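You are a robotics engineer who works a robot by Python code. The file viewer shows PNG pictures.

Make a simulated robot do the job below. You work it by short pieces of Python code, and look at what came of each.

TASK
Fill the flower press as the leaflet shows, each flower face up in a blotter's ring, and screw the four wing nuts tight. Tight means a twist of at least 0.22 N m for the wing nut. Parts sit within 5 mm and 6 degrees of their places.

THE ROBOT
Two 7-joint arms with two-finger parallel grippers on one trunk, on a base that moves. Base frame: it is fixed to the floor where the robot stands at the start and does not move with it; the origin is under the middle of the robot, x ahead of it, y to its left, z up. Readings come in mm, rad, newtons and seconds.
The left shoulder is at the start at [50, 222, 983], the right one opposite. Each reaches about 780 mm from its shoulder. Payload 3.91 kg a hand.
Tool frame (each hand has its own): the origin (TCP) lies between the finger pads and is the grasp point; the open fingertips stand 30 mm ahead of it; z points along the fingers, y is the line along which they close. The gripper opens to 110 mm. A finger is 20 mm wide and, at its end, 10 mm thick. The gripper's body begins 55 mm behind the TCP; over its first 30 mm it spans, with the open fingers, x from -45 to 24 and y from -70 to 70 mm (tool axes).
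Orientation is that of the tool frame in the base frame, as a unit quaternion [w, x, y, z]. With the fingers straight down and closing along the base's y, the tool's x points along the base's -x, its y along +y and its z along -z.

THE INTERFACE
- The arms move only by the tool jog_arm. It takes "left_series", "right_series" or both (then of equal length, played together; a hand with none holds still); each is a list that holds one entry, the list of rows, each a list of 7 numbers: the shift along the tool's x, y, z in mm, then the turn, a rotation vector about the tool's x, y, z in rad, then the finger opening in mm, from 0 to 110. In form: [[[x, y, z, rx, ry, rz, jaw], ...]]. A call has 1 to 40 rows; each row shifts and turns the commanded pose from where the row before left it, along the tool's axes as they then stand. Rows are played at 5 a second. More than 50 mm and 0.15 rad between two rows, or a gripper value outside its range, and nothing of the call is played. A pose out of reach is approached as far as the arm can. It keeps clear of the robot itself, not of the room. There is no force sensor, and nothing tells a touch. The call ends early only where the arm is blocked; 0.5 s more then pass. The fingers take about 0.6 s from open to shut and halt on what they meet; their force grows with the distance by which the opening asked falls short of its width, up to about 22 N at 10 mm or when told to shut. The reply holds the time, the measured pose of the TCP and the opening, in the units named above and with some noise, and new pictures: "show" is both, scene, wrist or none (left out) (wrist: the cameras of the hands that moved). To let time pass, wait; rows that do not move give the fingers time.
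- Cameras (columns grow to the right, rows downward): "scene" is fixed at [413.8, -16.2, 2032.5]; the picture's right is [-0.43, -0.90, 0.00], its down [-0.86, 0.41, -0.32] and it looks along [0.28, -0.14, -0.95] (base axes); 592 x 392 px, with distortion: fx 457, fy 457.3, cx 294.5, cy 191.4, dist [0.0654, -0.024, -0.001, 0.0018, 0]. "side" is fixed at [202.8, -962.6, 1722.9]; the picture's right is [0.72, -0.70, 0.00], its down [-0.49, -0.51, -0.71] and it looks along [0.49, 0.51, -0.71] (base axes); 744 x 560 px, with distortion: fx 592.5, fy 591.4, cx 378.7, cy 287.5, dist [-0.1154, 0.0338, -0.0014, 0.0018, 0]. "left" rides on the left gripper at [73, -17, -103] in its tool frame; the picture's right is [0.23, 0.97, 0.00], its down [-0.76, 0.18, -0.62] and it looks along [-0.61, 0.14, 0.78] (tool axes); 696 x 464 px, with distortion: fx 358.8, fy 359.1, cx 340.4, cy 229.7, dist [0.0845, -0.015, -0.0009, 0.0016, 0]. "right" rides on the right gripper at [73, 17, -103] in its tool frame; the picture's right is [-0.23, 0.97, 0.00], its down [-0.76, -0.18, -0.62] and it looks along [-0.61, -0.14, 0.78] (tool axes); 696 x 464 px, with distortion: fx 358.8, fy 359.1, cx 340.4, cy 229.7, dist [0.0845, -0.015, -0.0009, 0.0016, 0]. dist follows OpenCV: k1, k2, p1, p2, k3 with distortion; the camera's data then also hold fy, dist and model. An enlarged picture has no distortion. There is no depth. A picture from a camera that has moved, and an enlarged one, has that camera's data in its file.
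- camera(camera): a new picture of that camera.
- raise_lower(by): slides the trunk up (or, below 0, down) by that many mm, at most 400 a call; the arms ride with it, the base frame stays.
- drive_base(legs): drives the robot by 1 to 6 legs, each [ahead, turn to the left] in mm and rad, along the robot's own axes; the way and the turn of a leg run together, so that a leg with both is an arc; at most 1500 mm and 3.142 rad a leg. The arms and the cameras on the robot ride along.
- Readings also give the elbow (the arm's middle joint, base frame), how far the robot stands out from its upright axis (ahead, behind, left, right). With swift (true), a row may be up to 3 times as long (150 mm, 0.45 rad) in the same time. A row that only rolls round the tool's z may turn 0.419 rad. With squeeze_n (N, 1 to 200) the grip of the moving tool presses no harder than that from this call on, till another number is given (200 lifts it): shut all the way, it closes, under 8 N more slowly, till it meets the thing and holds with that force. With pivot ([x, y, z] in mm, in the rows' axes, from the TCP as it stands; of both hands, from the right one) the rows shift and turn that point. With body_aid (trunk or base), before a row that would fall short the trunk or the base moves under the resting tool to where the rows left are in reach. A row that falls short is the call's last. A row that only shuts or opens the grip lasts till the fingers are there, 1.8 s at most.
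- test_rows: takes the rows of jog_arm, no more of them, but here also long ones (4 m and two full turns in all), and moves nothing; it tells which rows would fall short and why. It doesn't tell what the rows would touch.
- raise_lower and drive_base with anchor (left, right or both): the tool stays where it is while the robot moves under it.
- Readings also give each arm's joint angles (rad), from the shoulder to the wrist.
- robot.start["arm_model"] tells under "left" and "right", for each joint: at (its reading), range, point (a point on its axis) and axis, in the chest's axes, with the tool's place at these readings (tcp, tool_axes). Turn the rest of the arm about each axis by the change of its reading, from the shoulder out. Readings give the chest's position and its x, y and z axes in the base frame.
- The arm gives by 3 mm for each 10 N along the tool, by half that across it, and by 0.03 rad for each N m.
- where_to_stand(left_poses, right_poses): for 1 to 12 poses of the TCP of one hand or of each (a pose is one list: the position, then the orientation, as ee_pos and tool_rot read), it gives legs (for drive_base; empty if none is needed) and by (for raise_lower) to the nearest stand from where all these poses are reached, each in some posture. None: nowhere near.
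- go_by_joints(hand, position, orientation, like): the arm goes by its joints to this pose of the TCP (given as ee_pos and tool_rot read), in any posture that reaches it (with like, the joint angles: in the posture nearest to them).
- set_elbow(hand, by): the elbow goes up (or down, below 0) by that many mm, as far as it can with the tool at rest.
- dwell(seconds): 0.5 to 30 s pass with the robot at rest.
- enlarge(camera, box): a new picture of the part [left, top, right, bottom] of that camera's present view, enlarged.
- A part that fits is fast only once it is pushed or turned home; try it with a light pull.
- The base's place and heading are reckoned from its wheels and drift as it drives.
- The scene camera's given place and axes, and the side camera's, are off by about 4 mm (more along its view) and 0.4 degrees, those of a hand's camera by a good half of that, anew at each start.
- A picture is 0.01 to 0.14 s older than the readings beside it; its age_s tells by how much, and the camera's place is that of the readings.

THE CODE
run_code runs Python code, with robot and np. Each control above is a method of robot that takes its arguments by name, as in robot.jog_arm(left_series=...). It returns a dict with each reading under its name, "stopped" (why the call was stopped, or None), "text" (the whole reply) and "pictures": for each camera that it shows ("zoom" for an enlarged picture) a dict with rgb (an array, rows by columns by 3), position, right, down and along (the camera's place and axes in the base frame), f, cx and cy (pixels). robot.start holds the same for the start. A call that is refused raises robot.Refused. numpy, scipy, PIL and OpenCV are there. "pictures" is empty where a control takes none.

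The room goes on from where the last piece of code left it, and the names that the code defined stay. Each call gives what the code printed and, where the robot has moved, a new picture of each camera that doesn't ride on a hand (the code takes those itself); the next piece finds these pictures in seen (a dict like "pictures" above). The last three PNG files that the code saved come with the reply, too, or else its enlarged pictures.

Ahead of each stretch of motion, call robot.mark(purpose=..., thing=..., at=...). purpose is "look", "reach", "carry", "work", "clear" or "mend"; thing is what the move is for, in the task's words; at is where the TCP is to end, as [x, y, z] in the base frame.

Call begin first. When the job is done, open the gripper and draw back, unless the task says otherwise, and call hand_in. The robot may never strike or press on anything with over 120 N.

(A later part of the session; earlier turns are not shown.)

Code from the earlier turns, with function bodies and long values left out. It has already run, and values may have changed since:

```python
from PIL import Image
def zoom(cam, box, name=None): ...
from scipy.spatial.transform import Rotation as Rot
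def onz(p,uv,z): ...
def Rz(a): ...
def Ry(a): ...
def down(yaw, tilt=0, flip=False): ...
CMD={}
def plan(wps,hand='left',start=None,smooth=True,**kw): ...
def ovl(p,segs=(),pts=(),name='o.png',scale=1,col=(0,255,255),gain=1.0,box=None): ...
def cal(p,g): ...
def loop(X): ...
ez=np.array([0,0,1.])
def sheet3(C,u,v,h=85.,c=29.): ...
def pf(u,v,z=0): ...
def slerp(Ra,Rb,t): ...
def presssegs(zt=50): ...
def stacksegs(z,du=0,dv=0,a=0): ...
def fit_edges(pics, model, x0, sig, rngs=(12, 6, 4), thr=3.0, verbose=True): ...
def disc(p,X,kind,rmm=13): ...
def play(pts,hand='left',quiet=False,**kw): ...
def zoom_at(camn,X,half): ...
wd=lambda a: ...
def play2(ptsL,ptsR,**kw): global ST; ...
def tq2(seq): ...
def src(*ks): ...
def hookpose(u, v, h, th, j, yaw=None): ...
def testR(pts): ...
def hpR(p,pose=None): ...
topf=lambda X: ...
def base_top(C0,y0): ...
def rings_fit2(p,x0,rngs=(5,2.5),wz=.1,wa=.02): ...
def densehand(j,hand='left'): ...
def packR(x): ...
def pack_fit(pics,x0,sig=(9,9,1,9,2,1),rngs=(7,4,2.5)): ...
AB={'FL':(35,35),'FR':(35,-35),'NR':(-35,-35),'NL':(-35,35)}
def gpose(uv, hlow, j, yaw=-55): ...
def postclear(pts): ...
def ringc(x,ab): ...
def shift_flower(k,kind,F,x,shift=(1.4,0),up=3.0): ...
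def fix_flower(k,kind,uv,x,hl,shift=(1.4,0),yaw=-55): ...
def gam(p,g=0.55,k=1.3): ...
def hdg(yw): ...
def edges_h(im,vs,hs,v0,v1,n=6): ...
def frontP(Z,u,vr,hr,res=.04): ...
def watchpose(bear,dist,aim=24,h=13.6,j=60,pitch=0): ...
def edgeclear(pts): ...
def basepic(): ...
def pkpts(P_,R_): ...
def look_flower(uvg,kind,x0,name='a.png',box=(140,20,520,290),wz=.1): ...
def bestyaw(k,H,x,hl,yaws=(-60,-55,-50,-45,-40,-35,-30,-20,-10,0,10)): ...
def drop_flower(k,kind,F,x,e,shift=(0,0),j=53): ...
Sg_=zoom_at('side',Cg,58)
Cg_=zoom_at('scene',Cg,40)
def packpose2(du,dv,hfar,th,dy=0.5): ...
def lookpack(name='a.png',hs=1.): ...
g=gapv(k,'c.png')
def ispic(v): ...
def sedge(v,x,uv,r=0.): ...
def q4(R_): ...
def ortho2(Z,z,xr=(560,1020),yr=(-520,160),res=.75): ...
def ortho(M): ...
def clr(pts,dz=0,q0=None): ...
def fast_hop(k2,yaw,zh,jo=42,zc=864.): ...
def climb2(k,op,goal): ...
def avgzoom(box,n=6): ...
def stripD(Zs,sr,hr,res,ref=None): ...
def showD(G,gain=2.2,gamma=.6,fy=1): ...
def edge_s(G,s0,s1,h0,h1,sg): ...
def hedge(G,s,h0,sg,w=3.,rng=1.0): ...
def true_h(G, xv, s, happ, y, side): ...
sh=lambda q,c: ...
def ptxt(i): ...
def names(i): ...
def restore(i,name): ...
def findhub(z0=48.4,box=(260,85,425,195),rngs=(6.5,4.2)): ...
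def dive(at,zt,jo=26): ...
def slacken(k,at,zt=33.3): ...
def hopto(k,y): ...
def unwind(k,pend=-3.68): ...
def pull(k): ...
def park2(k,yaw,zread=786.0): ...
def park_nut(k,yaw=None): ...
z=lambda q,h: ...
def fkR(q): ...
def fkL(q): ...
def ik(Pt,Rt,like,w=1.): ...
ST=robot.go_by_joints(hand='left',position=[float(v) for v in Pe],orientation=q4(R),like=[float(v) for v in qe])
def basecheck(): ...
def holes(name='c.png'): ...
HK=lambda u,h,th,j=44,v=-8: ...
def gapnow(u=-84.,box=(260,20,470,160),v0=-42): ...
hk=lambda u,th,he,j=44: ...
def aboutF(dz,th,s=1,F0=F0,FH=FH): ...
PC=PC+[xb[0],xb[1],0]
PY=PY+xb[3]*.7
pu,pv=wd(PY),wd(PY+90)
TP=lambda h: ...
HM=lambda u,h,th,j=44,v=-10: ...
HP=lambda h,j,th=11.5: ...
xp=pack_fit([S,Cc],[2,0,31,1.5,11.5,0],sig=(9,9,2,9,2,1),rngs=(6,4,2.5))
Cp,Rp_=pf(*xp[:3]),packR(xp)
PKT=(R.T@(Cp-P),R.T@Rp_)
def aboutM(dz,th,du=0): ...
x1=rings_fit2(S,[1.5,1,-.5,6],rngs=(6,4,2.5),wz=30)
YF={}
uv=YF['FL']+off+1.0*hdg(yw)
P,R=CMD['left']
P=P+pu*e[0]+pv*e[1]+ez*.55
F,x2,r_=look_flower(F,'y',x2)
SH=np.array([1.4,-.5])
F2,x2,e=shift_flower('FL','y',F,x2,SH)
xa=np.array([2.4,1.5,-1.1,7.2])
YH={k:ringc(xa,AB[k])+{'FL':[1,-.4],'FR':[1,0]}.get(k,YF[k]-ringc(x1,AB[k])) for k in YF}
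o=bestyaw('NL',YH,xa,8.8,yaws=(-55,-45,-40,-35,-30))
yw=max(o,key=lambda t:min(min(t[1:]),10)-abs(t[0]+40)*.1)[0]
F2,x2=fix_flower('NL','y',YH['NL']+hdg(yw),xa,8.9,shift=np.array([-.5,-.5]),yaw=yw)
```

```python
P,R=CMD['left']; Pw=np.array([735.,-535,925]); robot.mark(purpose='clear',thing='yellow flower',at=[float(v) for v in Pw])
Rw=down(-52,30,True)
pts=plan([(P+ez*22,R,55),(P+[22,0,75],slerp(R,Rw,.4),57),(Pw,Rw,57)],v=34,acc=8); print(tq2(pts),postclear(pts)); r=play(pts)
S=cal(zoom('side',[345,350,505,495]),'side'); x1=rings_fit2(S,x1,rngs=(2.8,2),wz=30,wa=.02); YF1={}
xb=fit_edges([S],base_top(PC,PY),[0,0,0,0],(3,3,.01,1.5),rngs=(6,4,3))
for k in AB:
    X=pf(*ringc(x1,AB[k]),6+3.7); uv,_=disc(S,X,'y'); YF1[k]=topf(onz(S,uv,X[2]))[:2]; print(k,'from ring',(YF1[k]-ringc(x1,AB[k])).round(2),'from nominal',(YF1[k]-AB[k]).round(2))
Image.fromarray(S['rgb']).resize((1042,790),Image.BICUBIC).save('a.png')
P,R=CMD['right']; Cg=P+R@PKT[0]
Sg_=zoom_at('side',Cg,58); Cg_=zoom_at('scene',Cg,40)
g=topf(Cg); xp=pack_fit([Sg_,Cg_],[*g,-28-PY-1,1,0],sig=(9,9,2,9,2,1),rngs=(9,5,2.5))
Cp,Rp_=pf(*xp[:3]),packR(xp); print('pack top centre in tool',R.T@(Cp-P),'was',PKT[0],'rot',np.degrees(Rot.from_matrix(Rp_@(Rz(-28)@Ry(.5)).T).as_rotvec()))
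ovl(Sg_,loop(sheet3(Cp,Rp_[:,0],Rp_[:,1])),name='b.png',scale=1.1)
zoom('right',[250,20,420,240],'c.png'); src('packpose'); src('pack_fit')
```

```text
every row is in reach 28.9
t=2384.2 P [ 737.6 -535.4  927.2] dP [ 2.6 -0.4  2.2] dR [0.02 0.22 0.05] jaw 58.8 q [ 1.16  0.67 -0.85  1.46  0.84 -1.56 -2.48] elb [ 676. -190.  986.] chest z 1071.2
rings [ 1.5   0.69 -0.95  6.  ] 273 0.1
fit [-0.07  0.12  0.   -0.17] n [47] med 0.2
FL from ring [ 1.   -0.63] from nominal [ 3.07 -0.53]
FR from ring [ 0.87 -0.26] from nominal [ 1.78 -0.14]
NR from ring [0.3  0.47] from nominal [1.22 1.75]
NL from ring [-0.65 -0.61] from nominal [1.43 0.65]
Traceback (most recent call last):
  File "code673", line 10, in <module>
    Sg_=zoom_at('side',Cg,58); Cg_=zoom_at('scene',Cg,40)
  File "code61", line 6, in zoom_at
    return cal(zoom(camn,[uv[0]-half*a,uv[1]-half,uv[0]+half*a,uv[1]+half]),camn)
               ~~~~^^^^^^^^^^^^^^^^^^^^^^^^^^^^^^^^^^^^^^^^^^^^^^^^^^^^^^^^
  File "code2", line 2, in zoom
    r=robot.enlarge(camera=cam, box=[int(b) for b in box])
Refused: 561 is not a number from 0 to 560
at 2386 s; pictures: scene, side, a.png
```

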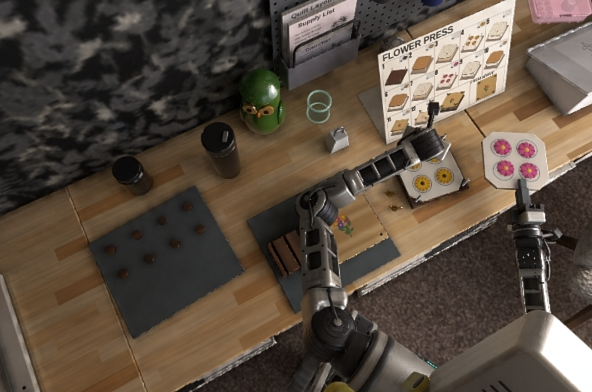

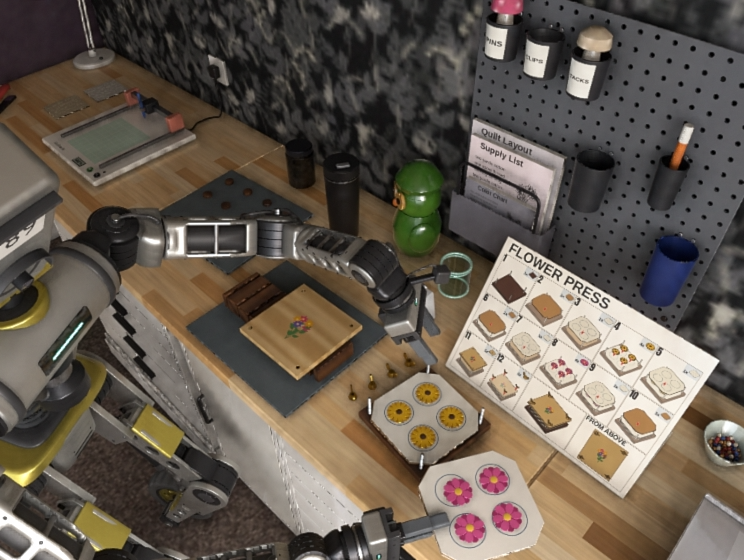

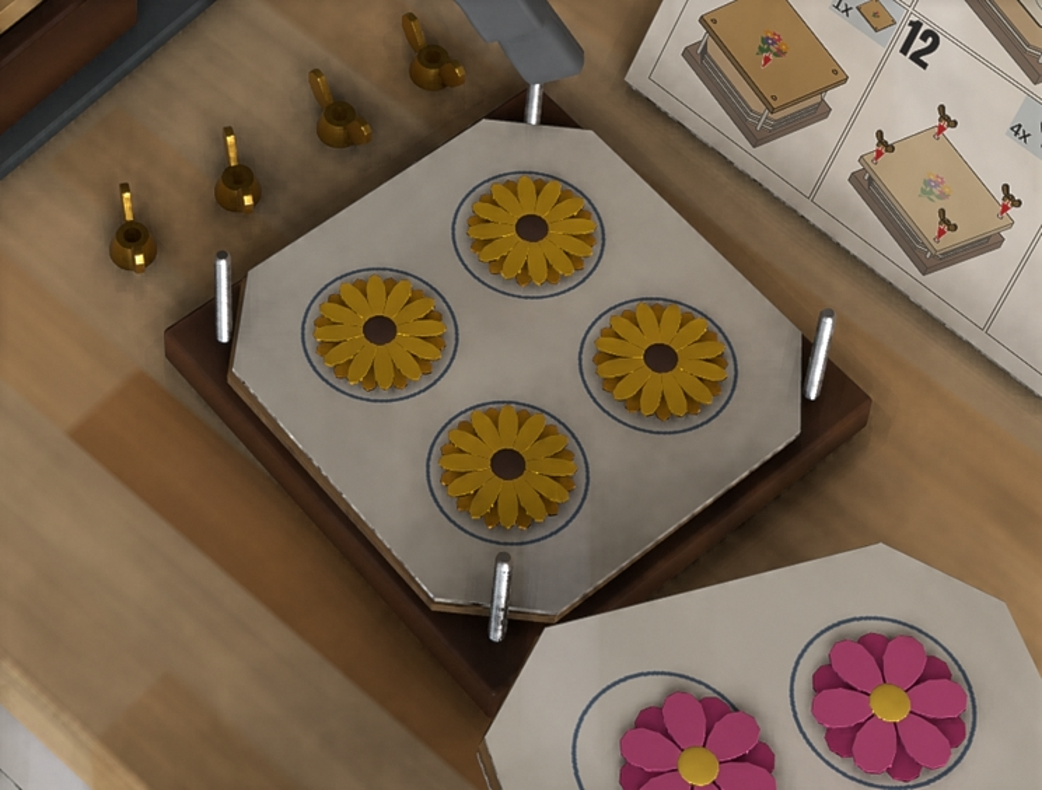

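```python
P,R=CMD['right']; Cg=P+R@PKT[0]
Sg_=zoom_at('side',Cg,55); Cg_=zoom_at('scene',Cg,40)
g=topf(Cg); xp=pack_fit([Sg_,Cg_],[*g,-28-PY-1,1,0],sig=(9,9,2,9,2,1),rngs=(9,5,2.5))
Cp,Rp_=pf(*xp[:3]),packR(xp); print('pack top centre in tool',R.T@(Cp-P),'was',PKT[0],'rot',np.degrees(Rot.from_matrix(Rp_@(Rz(-28)@Ry(.5)).T).as_rotvec()))
ovl(Sg_,loop(sheet3(Cp,Rp_[:,0],Rp_[:,1])),name='b.png',scale=1.1)
zoom('right',[250,20,420,240],'c.png'); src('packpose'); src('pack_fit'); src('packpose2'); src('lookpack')
```

```text
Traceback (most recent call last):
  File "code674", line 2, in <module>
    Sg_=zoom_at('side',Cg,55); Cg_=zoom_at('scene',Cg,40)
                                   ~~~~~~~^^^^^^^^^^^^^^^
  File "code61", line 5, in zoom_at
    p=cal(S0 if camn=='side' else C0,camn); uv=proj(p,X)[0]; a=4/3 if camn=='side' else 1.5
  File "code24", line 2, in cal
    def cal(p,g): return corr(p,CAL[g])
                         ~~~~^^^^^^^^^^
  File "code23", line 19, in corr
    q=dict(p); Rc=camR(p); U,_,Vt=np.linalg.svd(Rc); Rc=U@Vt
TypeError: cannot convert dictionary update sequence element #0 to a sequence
at 2388 s; pictures: 3403_zoom.png
```

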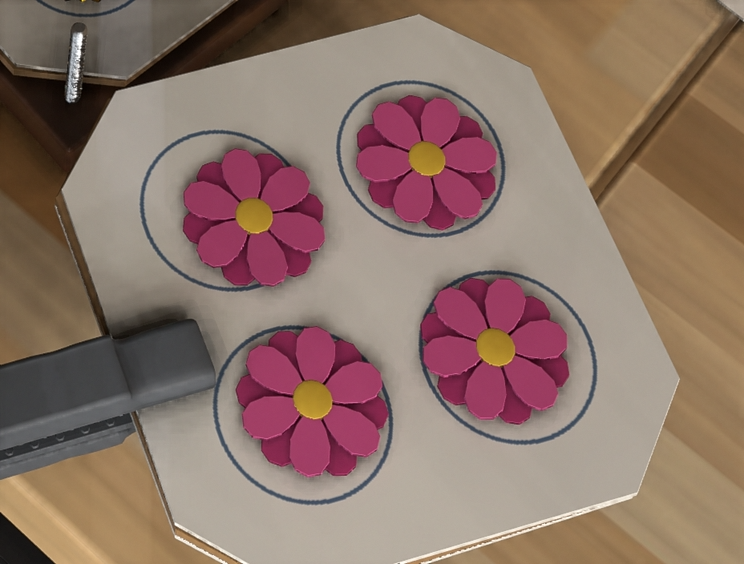

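```python
C0=robot.start['pictures']['scene']
Cg_=zoom_at('scene',Cg,40)
g=topf(Cg); xp=pack_fit([Sg_,Cg_],[*g,-28-PY-1,1,0],sig=(9,9,2,9,2,1),rngs=(9,5,2.5))
Cp,Rp_=pf(*xp[:3]),packR(xp); print('pack top centre in tool',R.T@(Cp-P),'was',PKT[0],'rot',np.degrees(Rot.from_matrix(Rp_@(Rz(-28)@Ry(.5)).T).as_rotvec()))
ovl(Sg_,loop(sheet3(Cp,Rp_[:,0],Rp_[:,1])),name='b.png',scale=1.1)
zoom('right',[250,20,420,240],'c.png'); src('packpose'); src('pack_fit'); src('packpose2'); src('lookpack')
```

```text
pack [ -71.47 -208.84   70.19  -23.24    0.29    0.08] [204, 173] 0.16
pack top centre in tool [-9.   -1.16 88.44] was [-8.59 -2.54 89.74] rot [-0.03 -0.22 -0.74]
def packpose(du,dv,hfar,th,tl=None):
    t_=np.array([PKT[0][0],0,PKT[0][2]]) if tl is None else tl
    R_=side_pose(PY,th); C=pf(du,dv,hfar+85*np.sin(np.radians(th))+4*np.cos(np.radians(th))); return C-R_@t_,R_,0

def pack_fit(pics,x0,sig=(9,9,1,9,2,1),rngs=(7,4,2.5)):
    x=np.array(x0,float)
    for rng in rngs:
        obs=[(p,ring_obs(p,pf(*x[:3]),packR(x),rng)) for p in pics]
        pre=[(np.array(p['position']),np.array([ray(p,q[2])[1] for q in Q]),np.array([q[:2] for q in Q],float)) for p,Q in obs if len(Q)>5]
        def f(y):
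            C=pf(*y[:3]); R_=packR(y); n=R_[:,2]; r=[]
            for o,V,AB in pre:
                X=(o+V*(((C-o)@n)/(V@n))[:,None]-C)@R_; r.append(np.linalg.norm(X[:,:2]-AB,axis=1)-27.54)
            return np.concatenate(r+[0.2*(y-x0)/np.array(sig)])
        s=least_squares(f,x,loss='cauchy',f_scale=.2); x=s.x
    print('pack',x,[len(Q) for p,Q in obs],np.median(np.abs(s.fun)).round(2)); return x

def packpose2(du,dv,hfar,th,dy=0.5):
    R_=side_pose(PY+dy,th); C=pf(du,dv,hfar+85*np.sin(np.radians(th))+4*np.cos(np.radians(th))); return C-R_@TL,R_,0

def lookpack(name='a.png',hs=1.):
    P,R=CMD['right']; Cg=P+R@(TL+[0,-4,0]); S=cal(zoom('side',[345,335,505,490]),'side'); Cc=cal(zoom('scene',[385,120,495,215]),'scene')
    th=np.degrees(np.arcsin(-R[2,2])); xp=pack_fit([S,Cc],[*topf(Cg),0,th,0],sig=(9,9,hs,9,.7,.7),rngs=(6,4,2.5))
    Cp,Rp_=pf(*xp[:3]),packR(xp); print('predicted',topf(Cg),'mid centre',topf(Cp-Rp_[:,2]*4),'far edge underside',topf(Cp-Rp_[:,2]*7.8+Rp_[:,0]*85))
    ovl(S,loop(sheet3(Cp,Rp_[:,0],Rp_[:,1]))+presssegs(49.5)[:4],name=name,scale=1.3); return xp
at 2392 s; pictures: b.png, c.png
```

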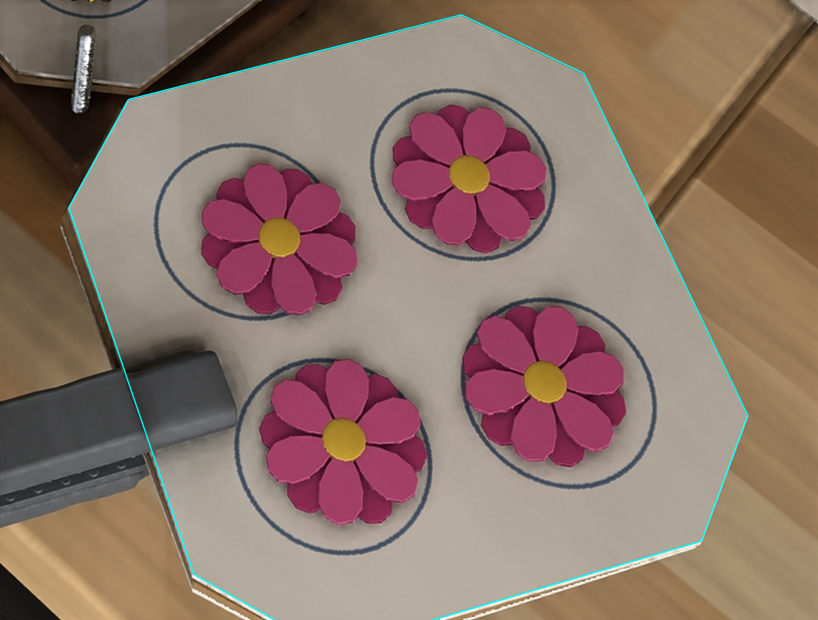

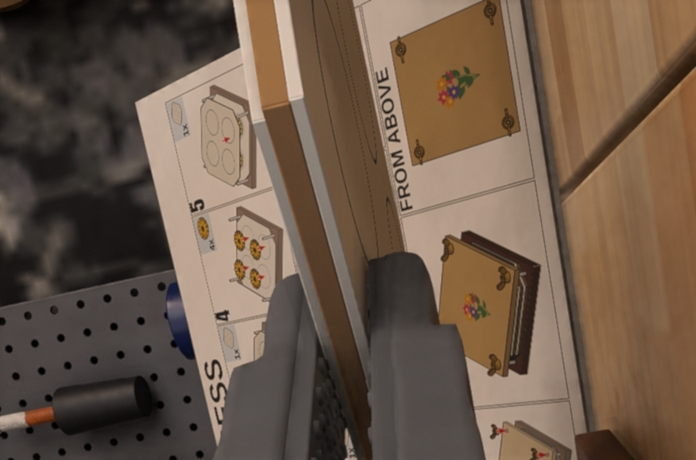

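```python
PY=PY-0.1; pu,pv=wd(PY),wd(PY+90); PC=PC+[-.05,.1,0]
TL=np.array([-8.8,1.8,89.4])
P,R=CMD['right']; Pa,Ra,_=packpose2(1.0,0,60,4,dy=0)
pts=plan([(P+(Pa-P)*.45+ez*10,slerp(R,Ra,.5),0),(Pa+ez*4-pv*14,slerp(R,Ra,.93),0),(Pa,Ra,0)],hand='right',v=20,acc=4,w=0.06)
print(len(pts),Pa,testR(pts+plan([packpose2(1,0,7,11.5,dy=0)],hand='right',start=pts[-1])))
lo=[round(float(pkpts(*p[:2])[:,2].min()-PC[2]-49.5),1) for p in pts]; print('over post tops',lo)
HL_=CMD['left'][0]+densehand(57)@CMD['left'][1].T; dl=[round(float(np.linalg.norm((pkpts(*p[:2])+ez*12)[:,None]-HL_[None],axis=2).min())) for p in pts]; print('to left hand',dl)
assert min(lo)>8 and min(dl)>25
robot.mark(purpose='mend',thing='blotter',at=[float(v) for v in packpose2(2,0,6.5,11.5,dy=0)[0]])
r=play(pts,'right'); xp=lookpack()
```

```text
14 [ 608.95 -580.61  836.15] every row is in reach
over post tops [14.2, 15.6, 17.4, 19.6, 21.4, 22.0, 21.1, 20.0, 18.9, 17.6, 16.4, 15.1, 12.4, 11.0]
to left hand [160, 151, 138, 121, 101, 82, 66, 55, 52, 52, 53, 54, 57, 58]
t=2397.6 P [ 611.4 -580.   836. ] dP [ 2.45  0.61 -0.15] dR [ 0.09  0.07 -0.19] jaw 7.3 q [ 0.87  0.1  -1.2   1.14  0.1   0.   -0.84] elb [ 141. -518.  883.] chest z 1071.2
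pack [ 2.96  0.31 72.69 -1.09  4.03  0.2 ] [175, 99] 0.11
predicted [ 1.28  0.   73.91] mid centre [ 2.68  0.33 68.7 ] far edge underside [87.19 -1.26 58.94]
at 2398 s; pictures: scene, side, a.png
```

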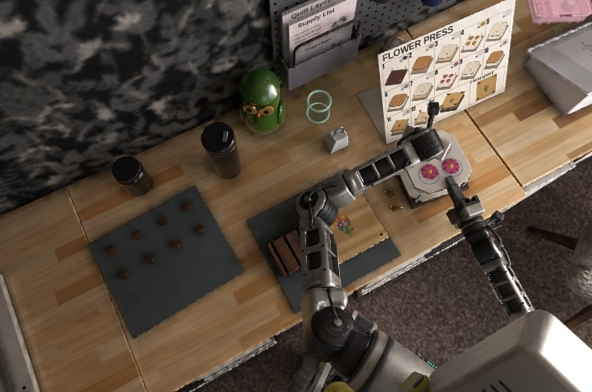

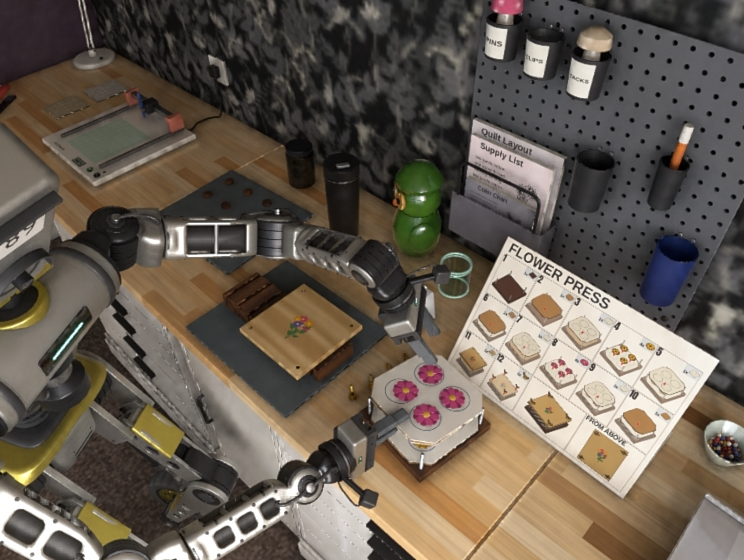

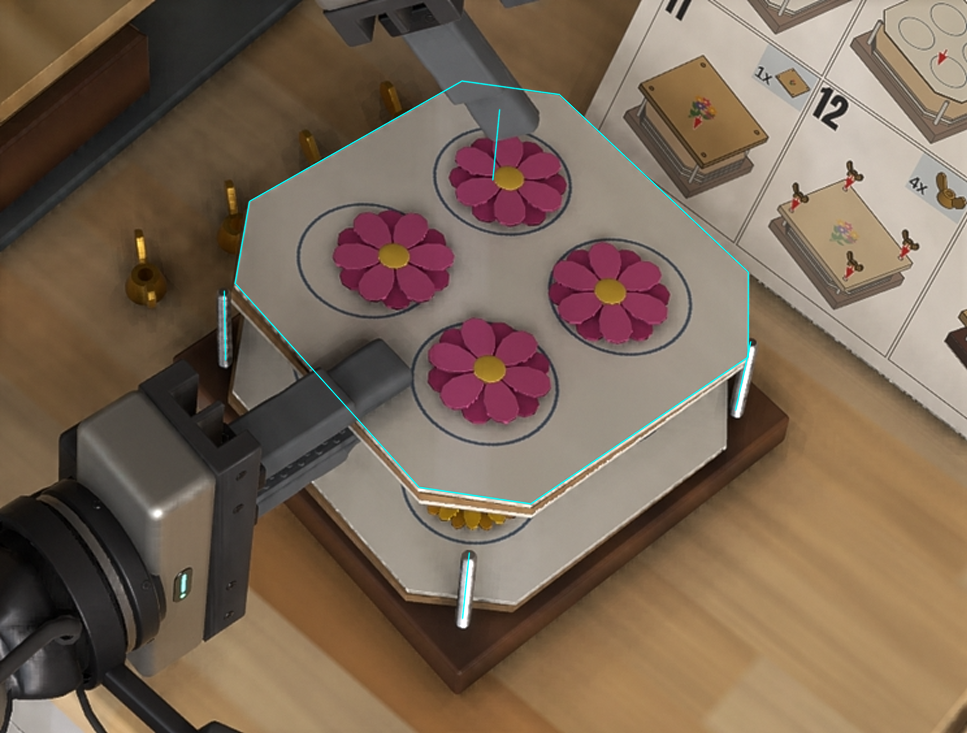

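```python
P,R=CMD['right']; Cp,Rp_=pf(*xp[:3]),packR(xp); TL=R.T@(Cp-Rp_[:,2]*4-P); print(TL)
BP0=basepic(); DY=0.1
pts=plan([packpose2(1.2,0.1,51,5.5,DY),packpose2(1.2,0.1,38,8,DY),packpose2(1.4,0.1,22,10.8,DY)],hand='right',v=5,acc=2.5,w=0.025); print(len(pts),edgeclear([(p[0],p[1],7) for p in pts]))
r=play(pts,'right'); basecheck(); xp=lookpack()
P,R=CMD['right']; Z=hpR(zoom('right',(330,0,620,190))); ovl(Z,stacksegs(5.7,*x1[:3])+presssegs(49.5),name='b.png',scale=1.3,gain=1.3)
im,vs,hs=frontP(Z,-83.5,(-66,-20),(-8,30))
for v0 in(-50,-35): print(v0,edges_h(im,vs,hs,v0,v0+6,8))
```

```text
[-9.13  2.89 91.16]
6 [29.4, 28.0, 26.6, 24.8, 22.7, 21.5]
t=2401.5 P [ 610.3 -581.2  821.1] dP [ 0.92 -0.16  1.12] dR [ 0.1  -0.06 -0.09] jaw 7.3 q [ 0.96  0.13 -1.35  1.15  0.18 -0.08 -0.77] elb [ 139. -534.  909.] chest z 1071.2
base shift px (np.int64(0), np.int64(0), 0.99)
pack [ 1.03 -0.13 47.37 -0.89 10.8   0.19] [160, 104] 0.18
predicted [ 2.15  0.1  45.79] mid centre [ 0.28 -0.11 43.44] far edge underside [83.06 -1.38 23.78]
-50 [(26.08, 8.6), (20.24, 7.1), (17.32, 8.4), (16.88, 8.8), (7.08, 5.8), (5.04, 15.9), (4.2, 10.4), (0.16, 18.1)]
-35 [(24.16, 3.5), (22.8, 4.0), (21.84, 5.8), (7.16, 5.9), (6.8, 3.2), (5.16, 15.5), (4.24, 8.8), (0.16, 17.1)]
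at 2404 s; pictures: scene, side, a.png, b.png
```

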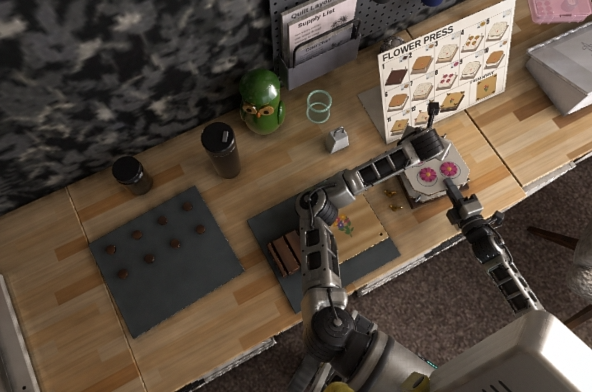

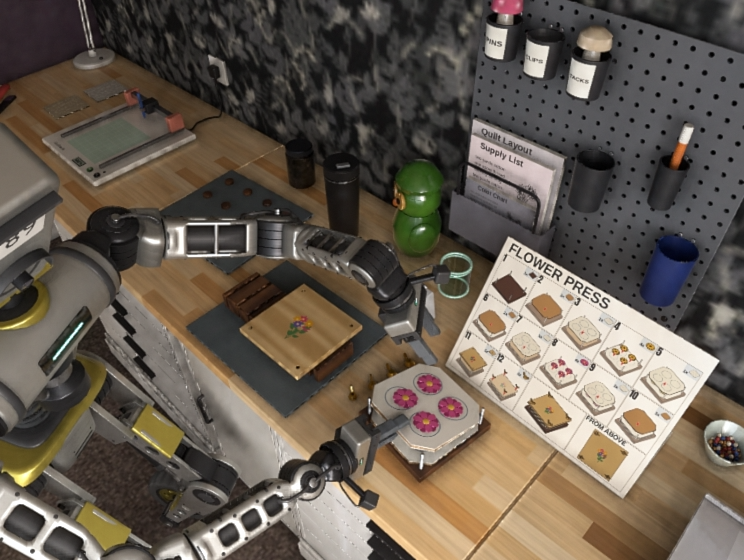

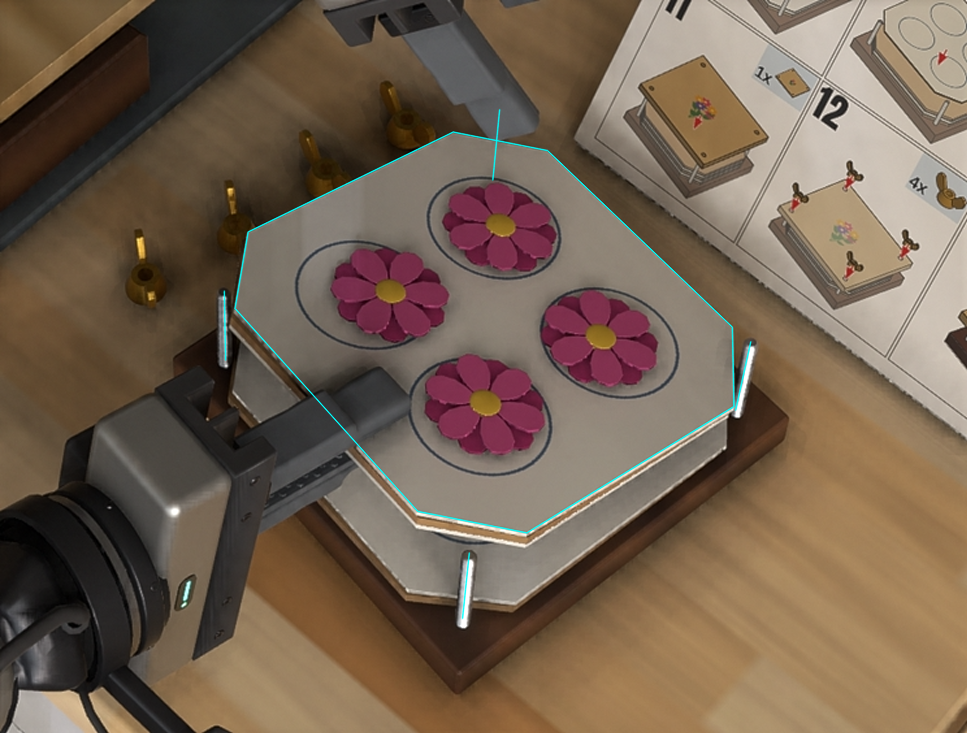

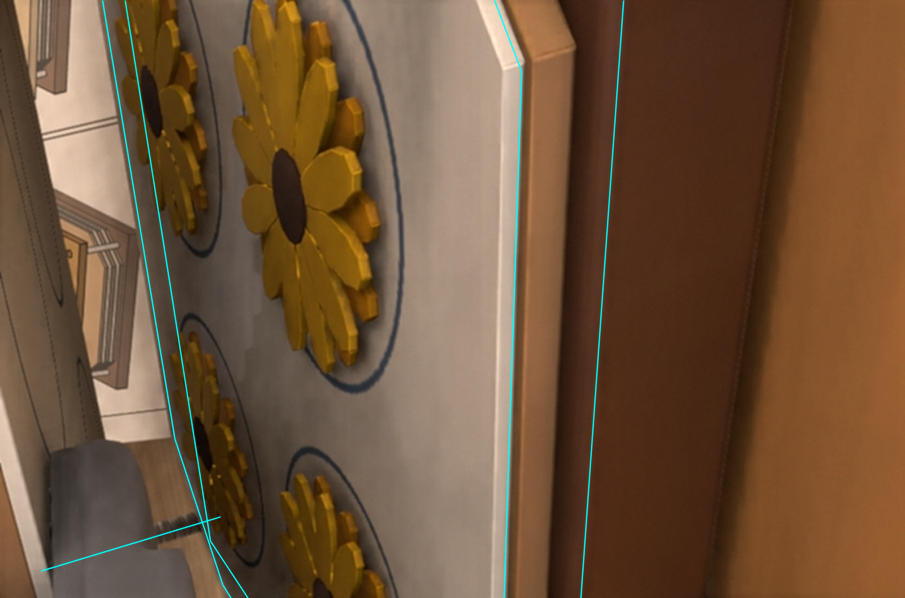

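```python
P,R=CMD['right']; P=P-ez*1.1; CMD['right']=(P,R); Cp,Rp_=pf(*xp[:3]),packR(xp); TL=R.T@(Cp-Rp_[:,2]*4-P); print(TL)
pts=plan([packpose2(2.2,0.1,14,11.3,DY),packpose2(2.8,0.1,6.9,11.8,DY)],hand='right',v=4,acc=2,w=0.025); print(edgeclear([(p[0],p[1],7) for p in pts])); r=play(pts,'right'); basecheck(); xp=lookpack()
P,R=CMD['right']; Z=hpR(zoom('right',(300,0,590,190))); ovl(Z,stacksegs(5.7,*x1[:3])+presssegs(49.5),name='b.png',scale=1.3,gain=1.3)
im,vs,hs=frontP(Z,-83.5,(-66,-20),(-8,30))
for v0 in(-50,-35): print(v0,edges_h(im,vs,hs,v0,v0+6,8))
T=topf(P+R@[0,3.6,30]); print(T)
```

```text
[-8.92  0.47 89.56]
[18.9, 15.8, 12.5, 9.5, 7.9]
t=2407.2 P [ 613.8 -581.8  807.8] dP [ 1.58 -0.69  2.63] dR [-0.   -0.2  -0.02] jaw 7.3 q [ 0.96  0.11 -1.36  1.09  0.18 -0.06 -0.77] elb [ 146. -531.  903.] chest z 1071.2
base shift px (np.int64(0), np.int64(0), 0.99)
pack [ 3.79  0.24 31.94 -0.85 11.75  0.07] [157, 99] 0.17
predicted [ 3.62  0.1  32.11] mid centre [ 2.98  0.25 28.03] far edge underside [85.41 -0.97  6.99]
-50 [(22.0, 9.2), (18.36, 9.4), (14.56, 8.9), (14.16, 9.6), (6.28, 10.2), (4.24, 16.9), (3.56, 10.6), (-0.48, 16.8)]
-35 [(29.72, 11.5), (28.96, 4.5), (19.4, 9.7), (18.48, 7.6), (6.36, 10.4), (4.4, 14.7), (3.6, 11.1), (-0.44, 16.5)]
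[-56.13  -8.92  37.31]
at 2410 s; pictures: scene, side, a.png, b.png
```

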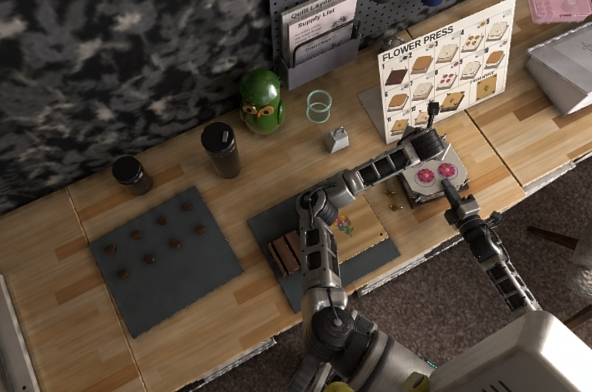

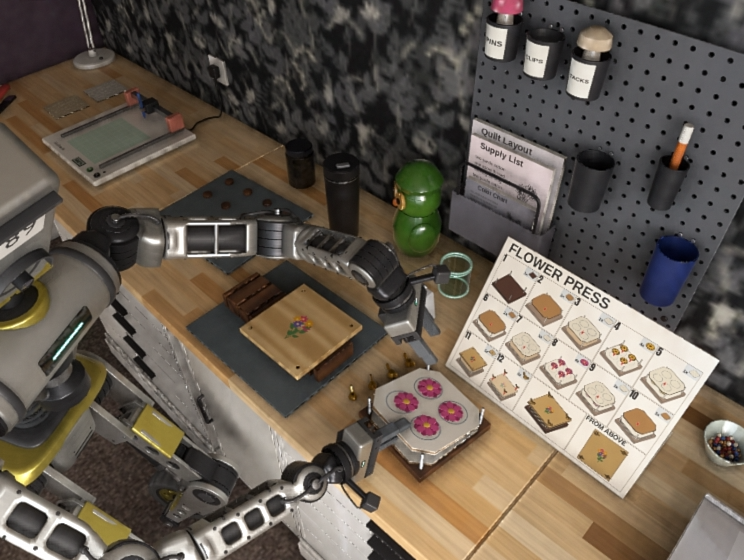

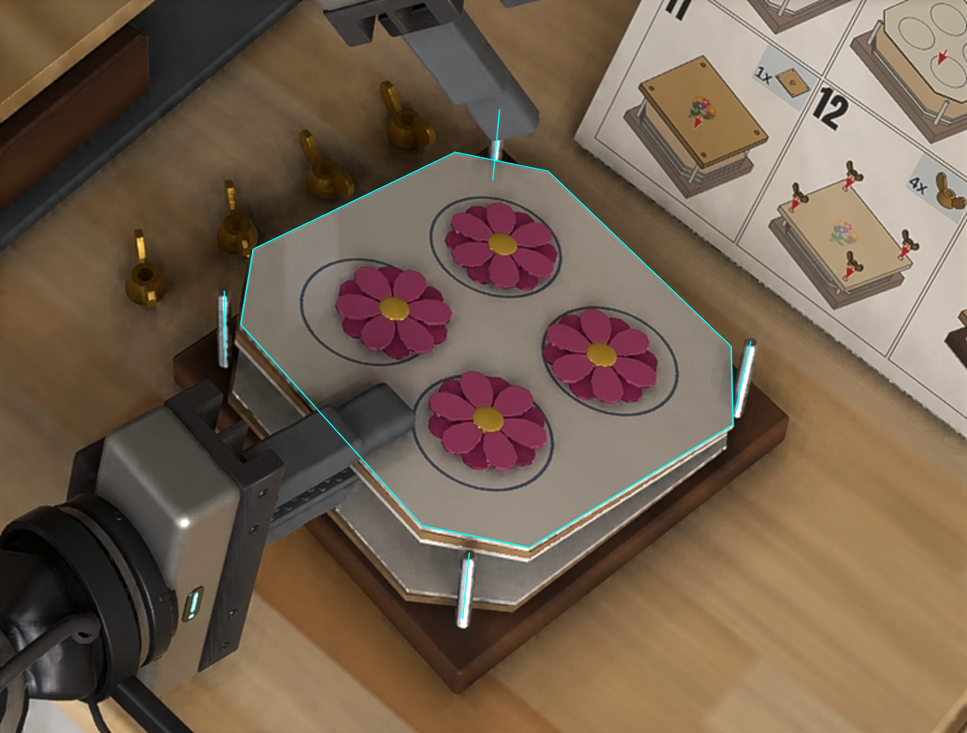

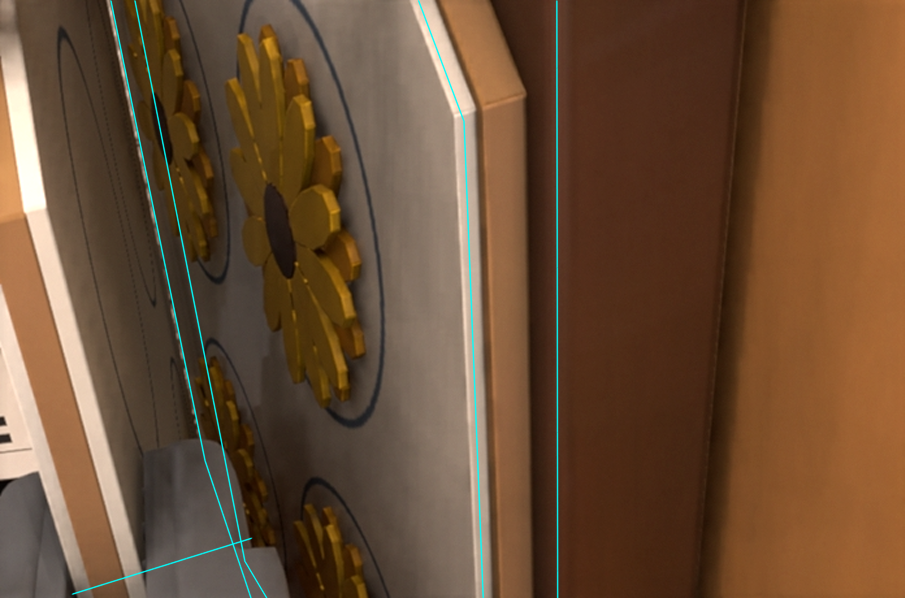

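```python
t12=np.tan(np.radians(11.8)); YW=PY+DY; HQ=lambda u,h,th,j:hookpose(u,T[1],h,th,j,yaw=YW)
A=[HQ(T[0],T[2]-d,11.8,j) for d,j in((.7,7.2),(1.4,11),(1.7,16),(1.9,21))]; A[0]=(*A[0][:2],0)
A+=[HQ(T[0]-d,T[2]-2.1+d*t12*.6,11.9,j) for d,j in((1.5,26),(3.5,31),(6,35))]
B=plan([HQ(-69,31,13,38),HQ(-75,24,15.5,42),HQ(-80,18.5,18.5,44),HQ(-82,16.7,19,44)],hand='right',start=A[-1],v=3.4,acc=3,w=0.03)[:-1]
C_=[HQ(u,h,19,44) for u,h in((-82.3,16.6),(-84.5,15.3),(-86.3,14.0),(-87.8,13.1),(-89.2,12.6),(-90.6,12.4),(-92,12.5),(-93.5,13),(-94.5,14))]
pts=A+B+C_; print(len(pts),testR(pts),min(edgeclear([(p[0],p[1],max(p[2],7)) for p in pts])))
robot.mark(purpose='clear',thing='blotter',at=[float(v) for v in pts[-1][0]])
r=play(pts,'right',squeeze_n=200); basecheck()
S=cal(zoom('side',[345,350,505,495]),'side'); xm=rings_fit2(S,[-1,0,-.8,17.6],wz=30); ovl(S,stacksegs(17.6,*xm[:3]),name='b.png',scale=1.3)
Z=hpR(zoom('right',[260,0,550,190])); Image.fromarray(gam(Z)).save('a.png')
im,vs,hs=frontP(Z,-86,(-66,-20),(-4,30))
for v0 in(-50,-35): print(v0,edges_h(im,vs,hs,v0,v0+6,10))
```

```text
22 every row is in reach 7.2
t=2416.3 P [ 579.8 -577.9  804.9] dP [-1.62  0.17  2.13] dR [ 0.   -0.23  0.04] jaw 43.6 q [ 1.04  0.23 -1.48  1.29  0.35 -0.21 -0.8 ] elb [ 119. -557.  927.] chest z 1071.8
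base shift px (np.int64(0), np.int64(0), 0.99)
rings [-1.42 -0.98 -1.34 17.6 ] 193 0.1
-50 [(26.92, 12.2), (26.48, 9.2), (23.16, 9.1), (14.64, 12.4), (10.48, 18.8), (8.28, 32.8), (6.28, 21.7), (4.24, 20.6), (3.72, 17.0), (-0.24, 21.1)]
-35 [(28.56, 7.0), (23.48, 3.7), (16.76, 4.4), (14.76, 13.3), (10.52, 17.8), (8.28, 31.5), (6.4, 21.8), (4.36, 17.9), (3.76, 15.2), (-0.2, 19.6)]
at 2416 s; pictures: scene, side, b.png, a.png
```

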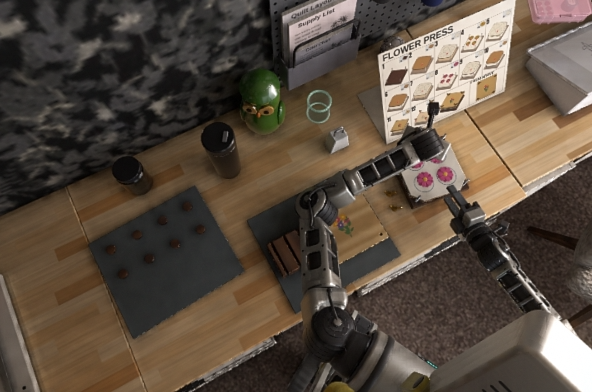

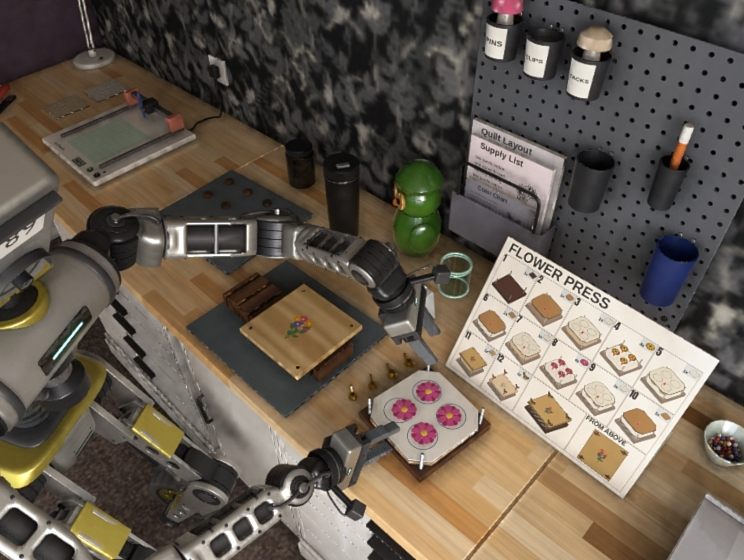

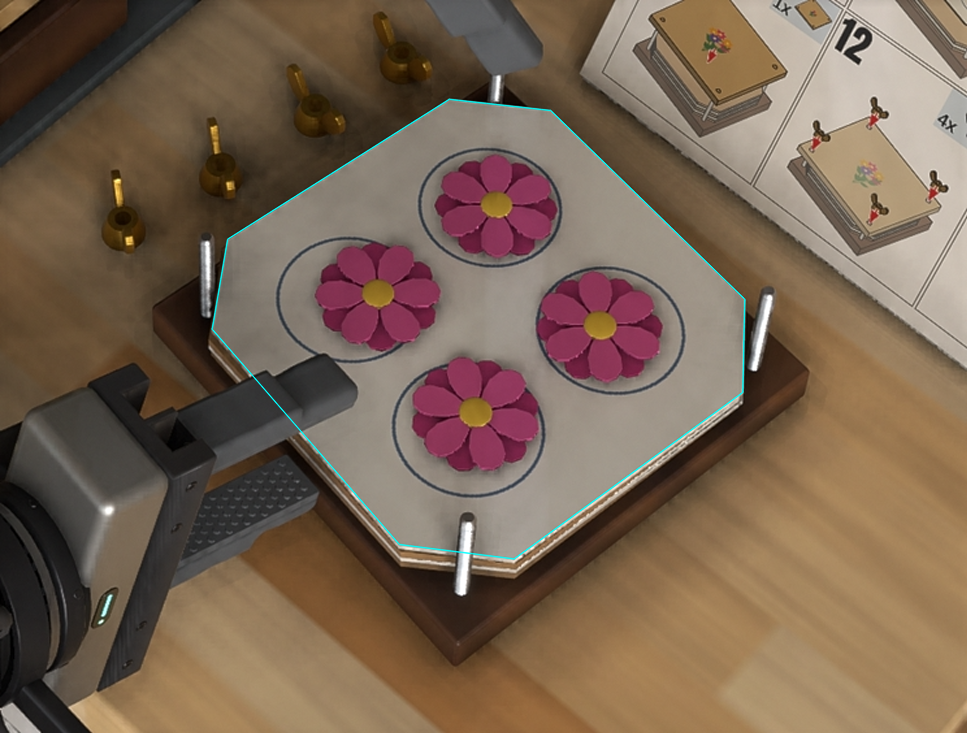

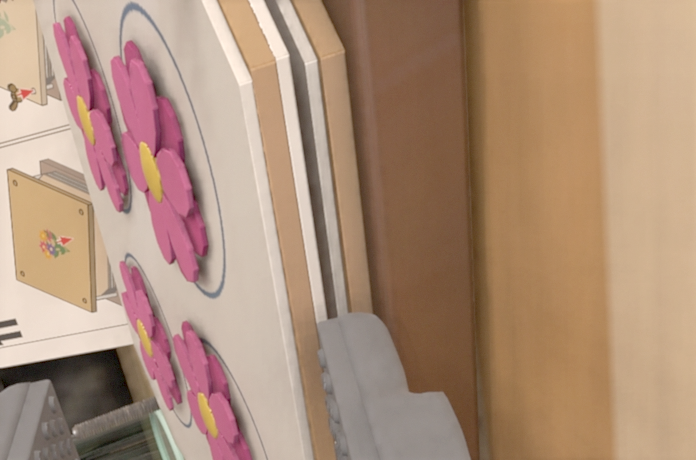

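```python
P,R=CMD['right']; CMD['right']=(P+ez*.55,R)
HN=lambda u,h,v=-6:hookpose(u,v,h,19,44,yaw=PY)
robot.mark(purpose='mend',thing='blotter',at=[float(v) for v in HN(-86,12.5)[0]])
pts=[HN(-93.3,13.8,-8),HN(-91.3,12.9,-6.8),HN(-89.5,12.6),HN(-88.2,12.6),HN(-87.2,12.6),HN(-86.6,12.6)]; print(edgeclear(pts))
play(pts,'right')
S=cal(zoom('side',[345,350,505,495]),'side'); xm=rings_fit2(S,[-1,-1,-1.2,17.6],wz=30)
Z=hpR(zoom('right',[260,0,550,190])); Image.fromarray(gam(Z)).save('a.png')
im,vs,hs=frontP(Z,-86,(-66,-20),(-4,30))
for v0 in(-50,-35): print(v0,edges_h(im,vs,hs,v0,v0+6,10))
```

```text
[14.3, 13.4, 13.1, 13.1, 13.1, 13.1]
t=2417.7 P [ 589.3 -576.6  802.6] dP [-0.27 -0.7   1.23] dR [-0.06 -0.16  0.09] jaw 43.6 q [ 1.04  0.2  -1.49  1.25  0.35 -0.2  -0.8 ] elb [ 131. -552.  929.] chest z 1071.8
rings [-0.29 -0.58 -1.69 17.6 ] 188 0.1
-50 [(28.04, 14.3), (27.6, 9.6), (24.36, 9.4), (15.96, 13.0), (11.8, 20.6), (9.6, 33.3), (7.36, 21.1), (5.36, 20.3), (4.84, 16.9), (0.88, 21.1)]
-35 [(29.68, 8.3), (24.72, 3.9), (18.12, 4.8), (16.12, 13.3), (11.88, 19.7), (9.64, 31.5), (7.48, 19.6), (5.48, 17.6), (4.88, 15.2), (0.96, 20.0)]
at 2418 s; pictures: scene, side, a.png
```

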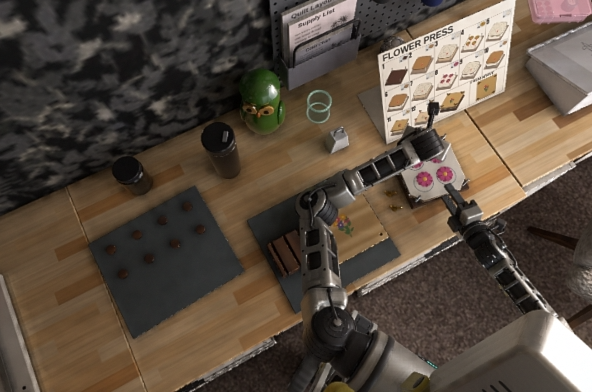

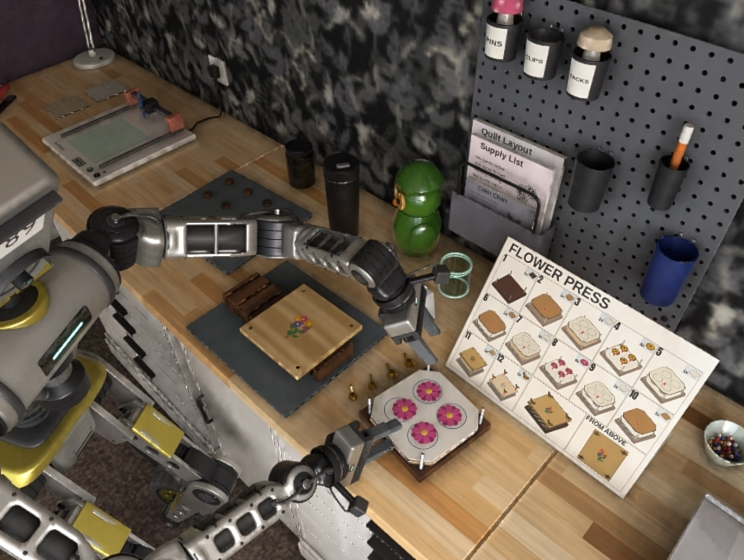

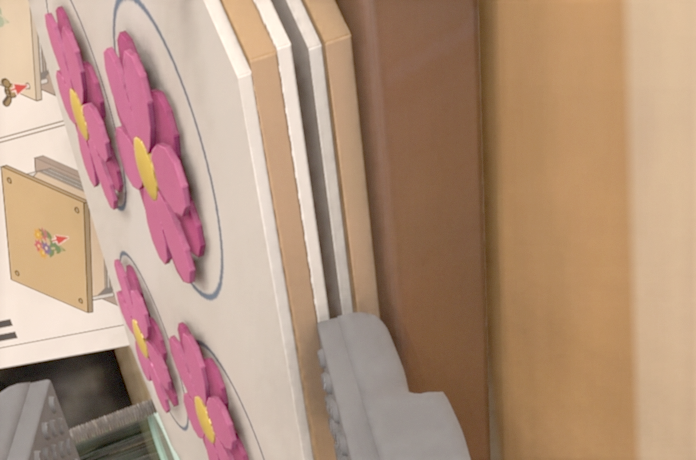

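```python
PF={}
for k,uv in dict(FL=(497,204),FR=(600,325),NR=(476,412),NL=(378,292)).items():
    X=onz(S,(np.array(uv)+.5)/1.3-.5,PC[2]+17.6+3.7)+pu*1; uv2,r_=disc(S,X,'p'); PF[k]=topf(onz(S,uv2,X[2]))[:2]
TG=dict(NL=(-.8,2.0),FL=(1.9,-.25),NR=(.5,-.25),FR=(.8,-1.1)); SHF={k:np.array(AB[k])+TG[k]-ringc(xm,AB[k]) for k in TG}
for k in PF: print(k,'off nominal',PF[k]-AB[k],'off ring',PF[k]-ringc(xm,AB[k]),'off target',PF[k]-AB[k]-TG[k],'shift',SHF[k])
for k in PF: o=bestyaw(k,PF,xm,19.3,yaws=(-70,-62,-55,-47,-40,-30))
```

```text
FL off nominal [ 1.47 -4.24] off ring [ 0.74 -2.61] off target [-0.43 -3.99] shift [1.17 1.38]
FR off nominal [-4.88  0.54] off ring [-3.54  2.14] off target [-5.68  1.64] shift [2.14 0.5 ]
NR off nominal [3.46 2.17] off ring [4.76 1.7 ] off target [2.96 2.42] shift [ 1.81 -0.72]
NL off nominal [ 8.94 -6.21] off ring [ 8.18 -6.65] off target [ 9.74 -8.21] shift [-1.56  1.56]
FL (-70, 8.1, 8.7, 6.8, 6.4)
FL (-62, 8.7, 10.1, 11.2, 10.3)
FL (-55, 11.3, 12.0, 15.6, 14.2)
FL (-47, 12.5, 12.7, 11.5, 15.1)
FL (-40, 12.4, 12.6, 7.9, 11.9)
FL (-30, 12.3, 13.2, 4.2, 8.6)
FR (-70, 29.7, 29.5, 7.8, 13.0)
FR (-62, 35.6, 34.0, 12.6, 17.4)
FR (-55, 43.2, 39.4, 17.1, 21.6)
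FR (-47, 41.4, 40.2, 16.2, 20.4)
FR (-40, 32.9, 32.3, 12.1, 16.5)
FR (-30, 27.0, 27.8, 7.2, 11.7)
NR (-70, 14.6, 11.7, 3.6, 8.7)
NR (-62, 13.8, 11.1, 7.8, 12.1)
NR (-55, 13.8, 11.7, 12.1, 15.7)
NR (-47, 13.6, 11.7, 13.4, 13.7)
NR (-40, 11.8, 10.6, 9.2, 10.1)
NR (-30, 9.8, 7.5, 4.0, 6.2)
NL (-70, 27.7, 28.5, 3.0, 14.4)
NL (-62, 26.6, 30.7, 6.7, 18.0)
NL (-55, 26.9, 30.1, 10.7, 21.8)
NL (-47, 26.3, 29.8, 8.7, 19.1)
NL (-40, 27.0, 31.0, 4.8, 15.4)
NL (-30, 27.2, 28.8, 0.8, 10.9)
at 2418 s; pictures: none, as the robot has not moved
```

```python
P,R=CMD['right']; WB=watchpose(27,365,30,h=9.5,j=50)
ptsR=plan([(P-pu*14+ez*2,R,44),(P-pu*62-pv*16+ez*5,slerp(R,WB[1],.3),46),(WB[0]+[4,30,5],slerp(R,WB[1],.9),50),WB],hand='right',v=30,acc=8)
print(WB[0],len(ptsR),testR(ptsR),edgeclear(ptsR))
offL=np.array([0.6,0.2]); xa=np.array([*(xm[:2]+offL),xm[2],18.6]); PH={k:PF[k]+offL for k in PF}; yw=-55
P,R=CMD['left']; uv=PH['FL']+hdg(yw)*.8; Pg,Rg_,_=gpose(uv,21.2,57,yw)
ptsL=plan([((P+Pg)/2+ez*8,slerp(R,Rg_,.7),57),(Pg+ez*22,Rg_,57),(Pg,Rg_,57)],v=20,acc=5)
print(len(ptsL),tq2(ptsL),postclear(ptsL))
assert min(edgeclear(ptsR))>6 and 'every' in testR(ptsR) and postclear(ptsL)>6
robot.mark(purpose='mend',thing='pink flower',at=[float(v) for v in Pg])
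play2(ptsL,ptsR)
F,x2,r_=look_flower(PH['FL'],'p',xa); print('off pads',F-uv,'tip over blotter',21.2-x2[3],'from ring',F-ringc(x2,AB['FL']))
R0_=robot.camera(camera='right')['pictures']['right']; ovl(hpR(R0_),presssegs(49.5),name='b.png',scale=1.3,gain=1.2)
```

```text
[ 478.91 -678.66  784.7 ] 9 every row is in reach [14.3, 14.6, 24.2, 27.1, 21.6, 15.3, 12.5, 10.6, 9.7]
9 every row is in reach 11.0
left 2420.1 [ 734.7 -548.   811.3] [ 1.08 -0.07  0.92] [ 0.09 -0.06  0.31] 56.1 [0.983, 0.63, -0.92, 1.358, 0.75, -1.286, -2.513]
right 2420.1 [ 477.4 -678.7  785.3] [-1.51 -0.04  0.6 ] [-0.18 -0.28  0.19] 50.0 [0.84, 0.429, -1.265, 1.061, 0.171, 0.487, -0.806]
rings [-0.62  0.04 -1.71 18.12] 103 0.05
off pads [-1.18  1.2 ] tip over blotter 3.084441554641071 from ring [ 1.   -2.43]
at 2420 s; pictures: scene, side, a.png, b.png
```

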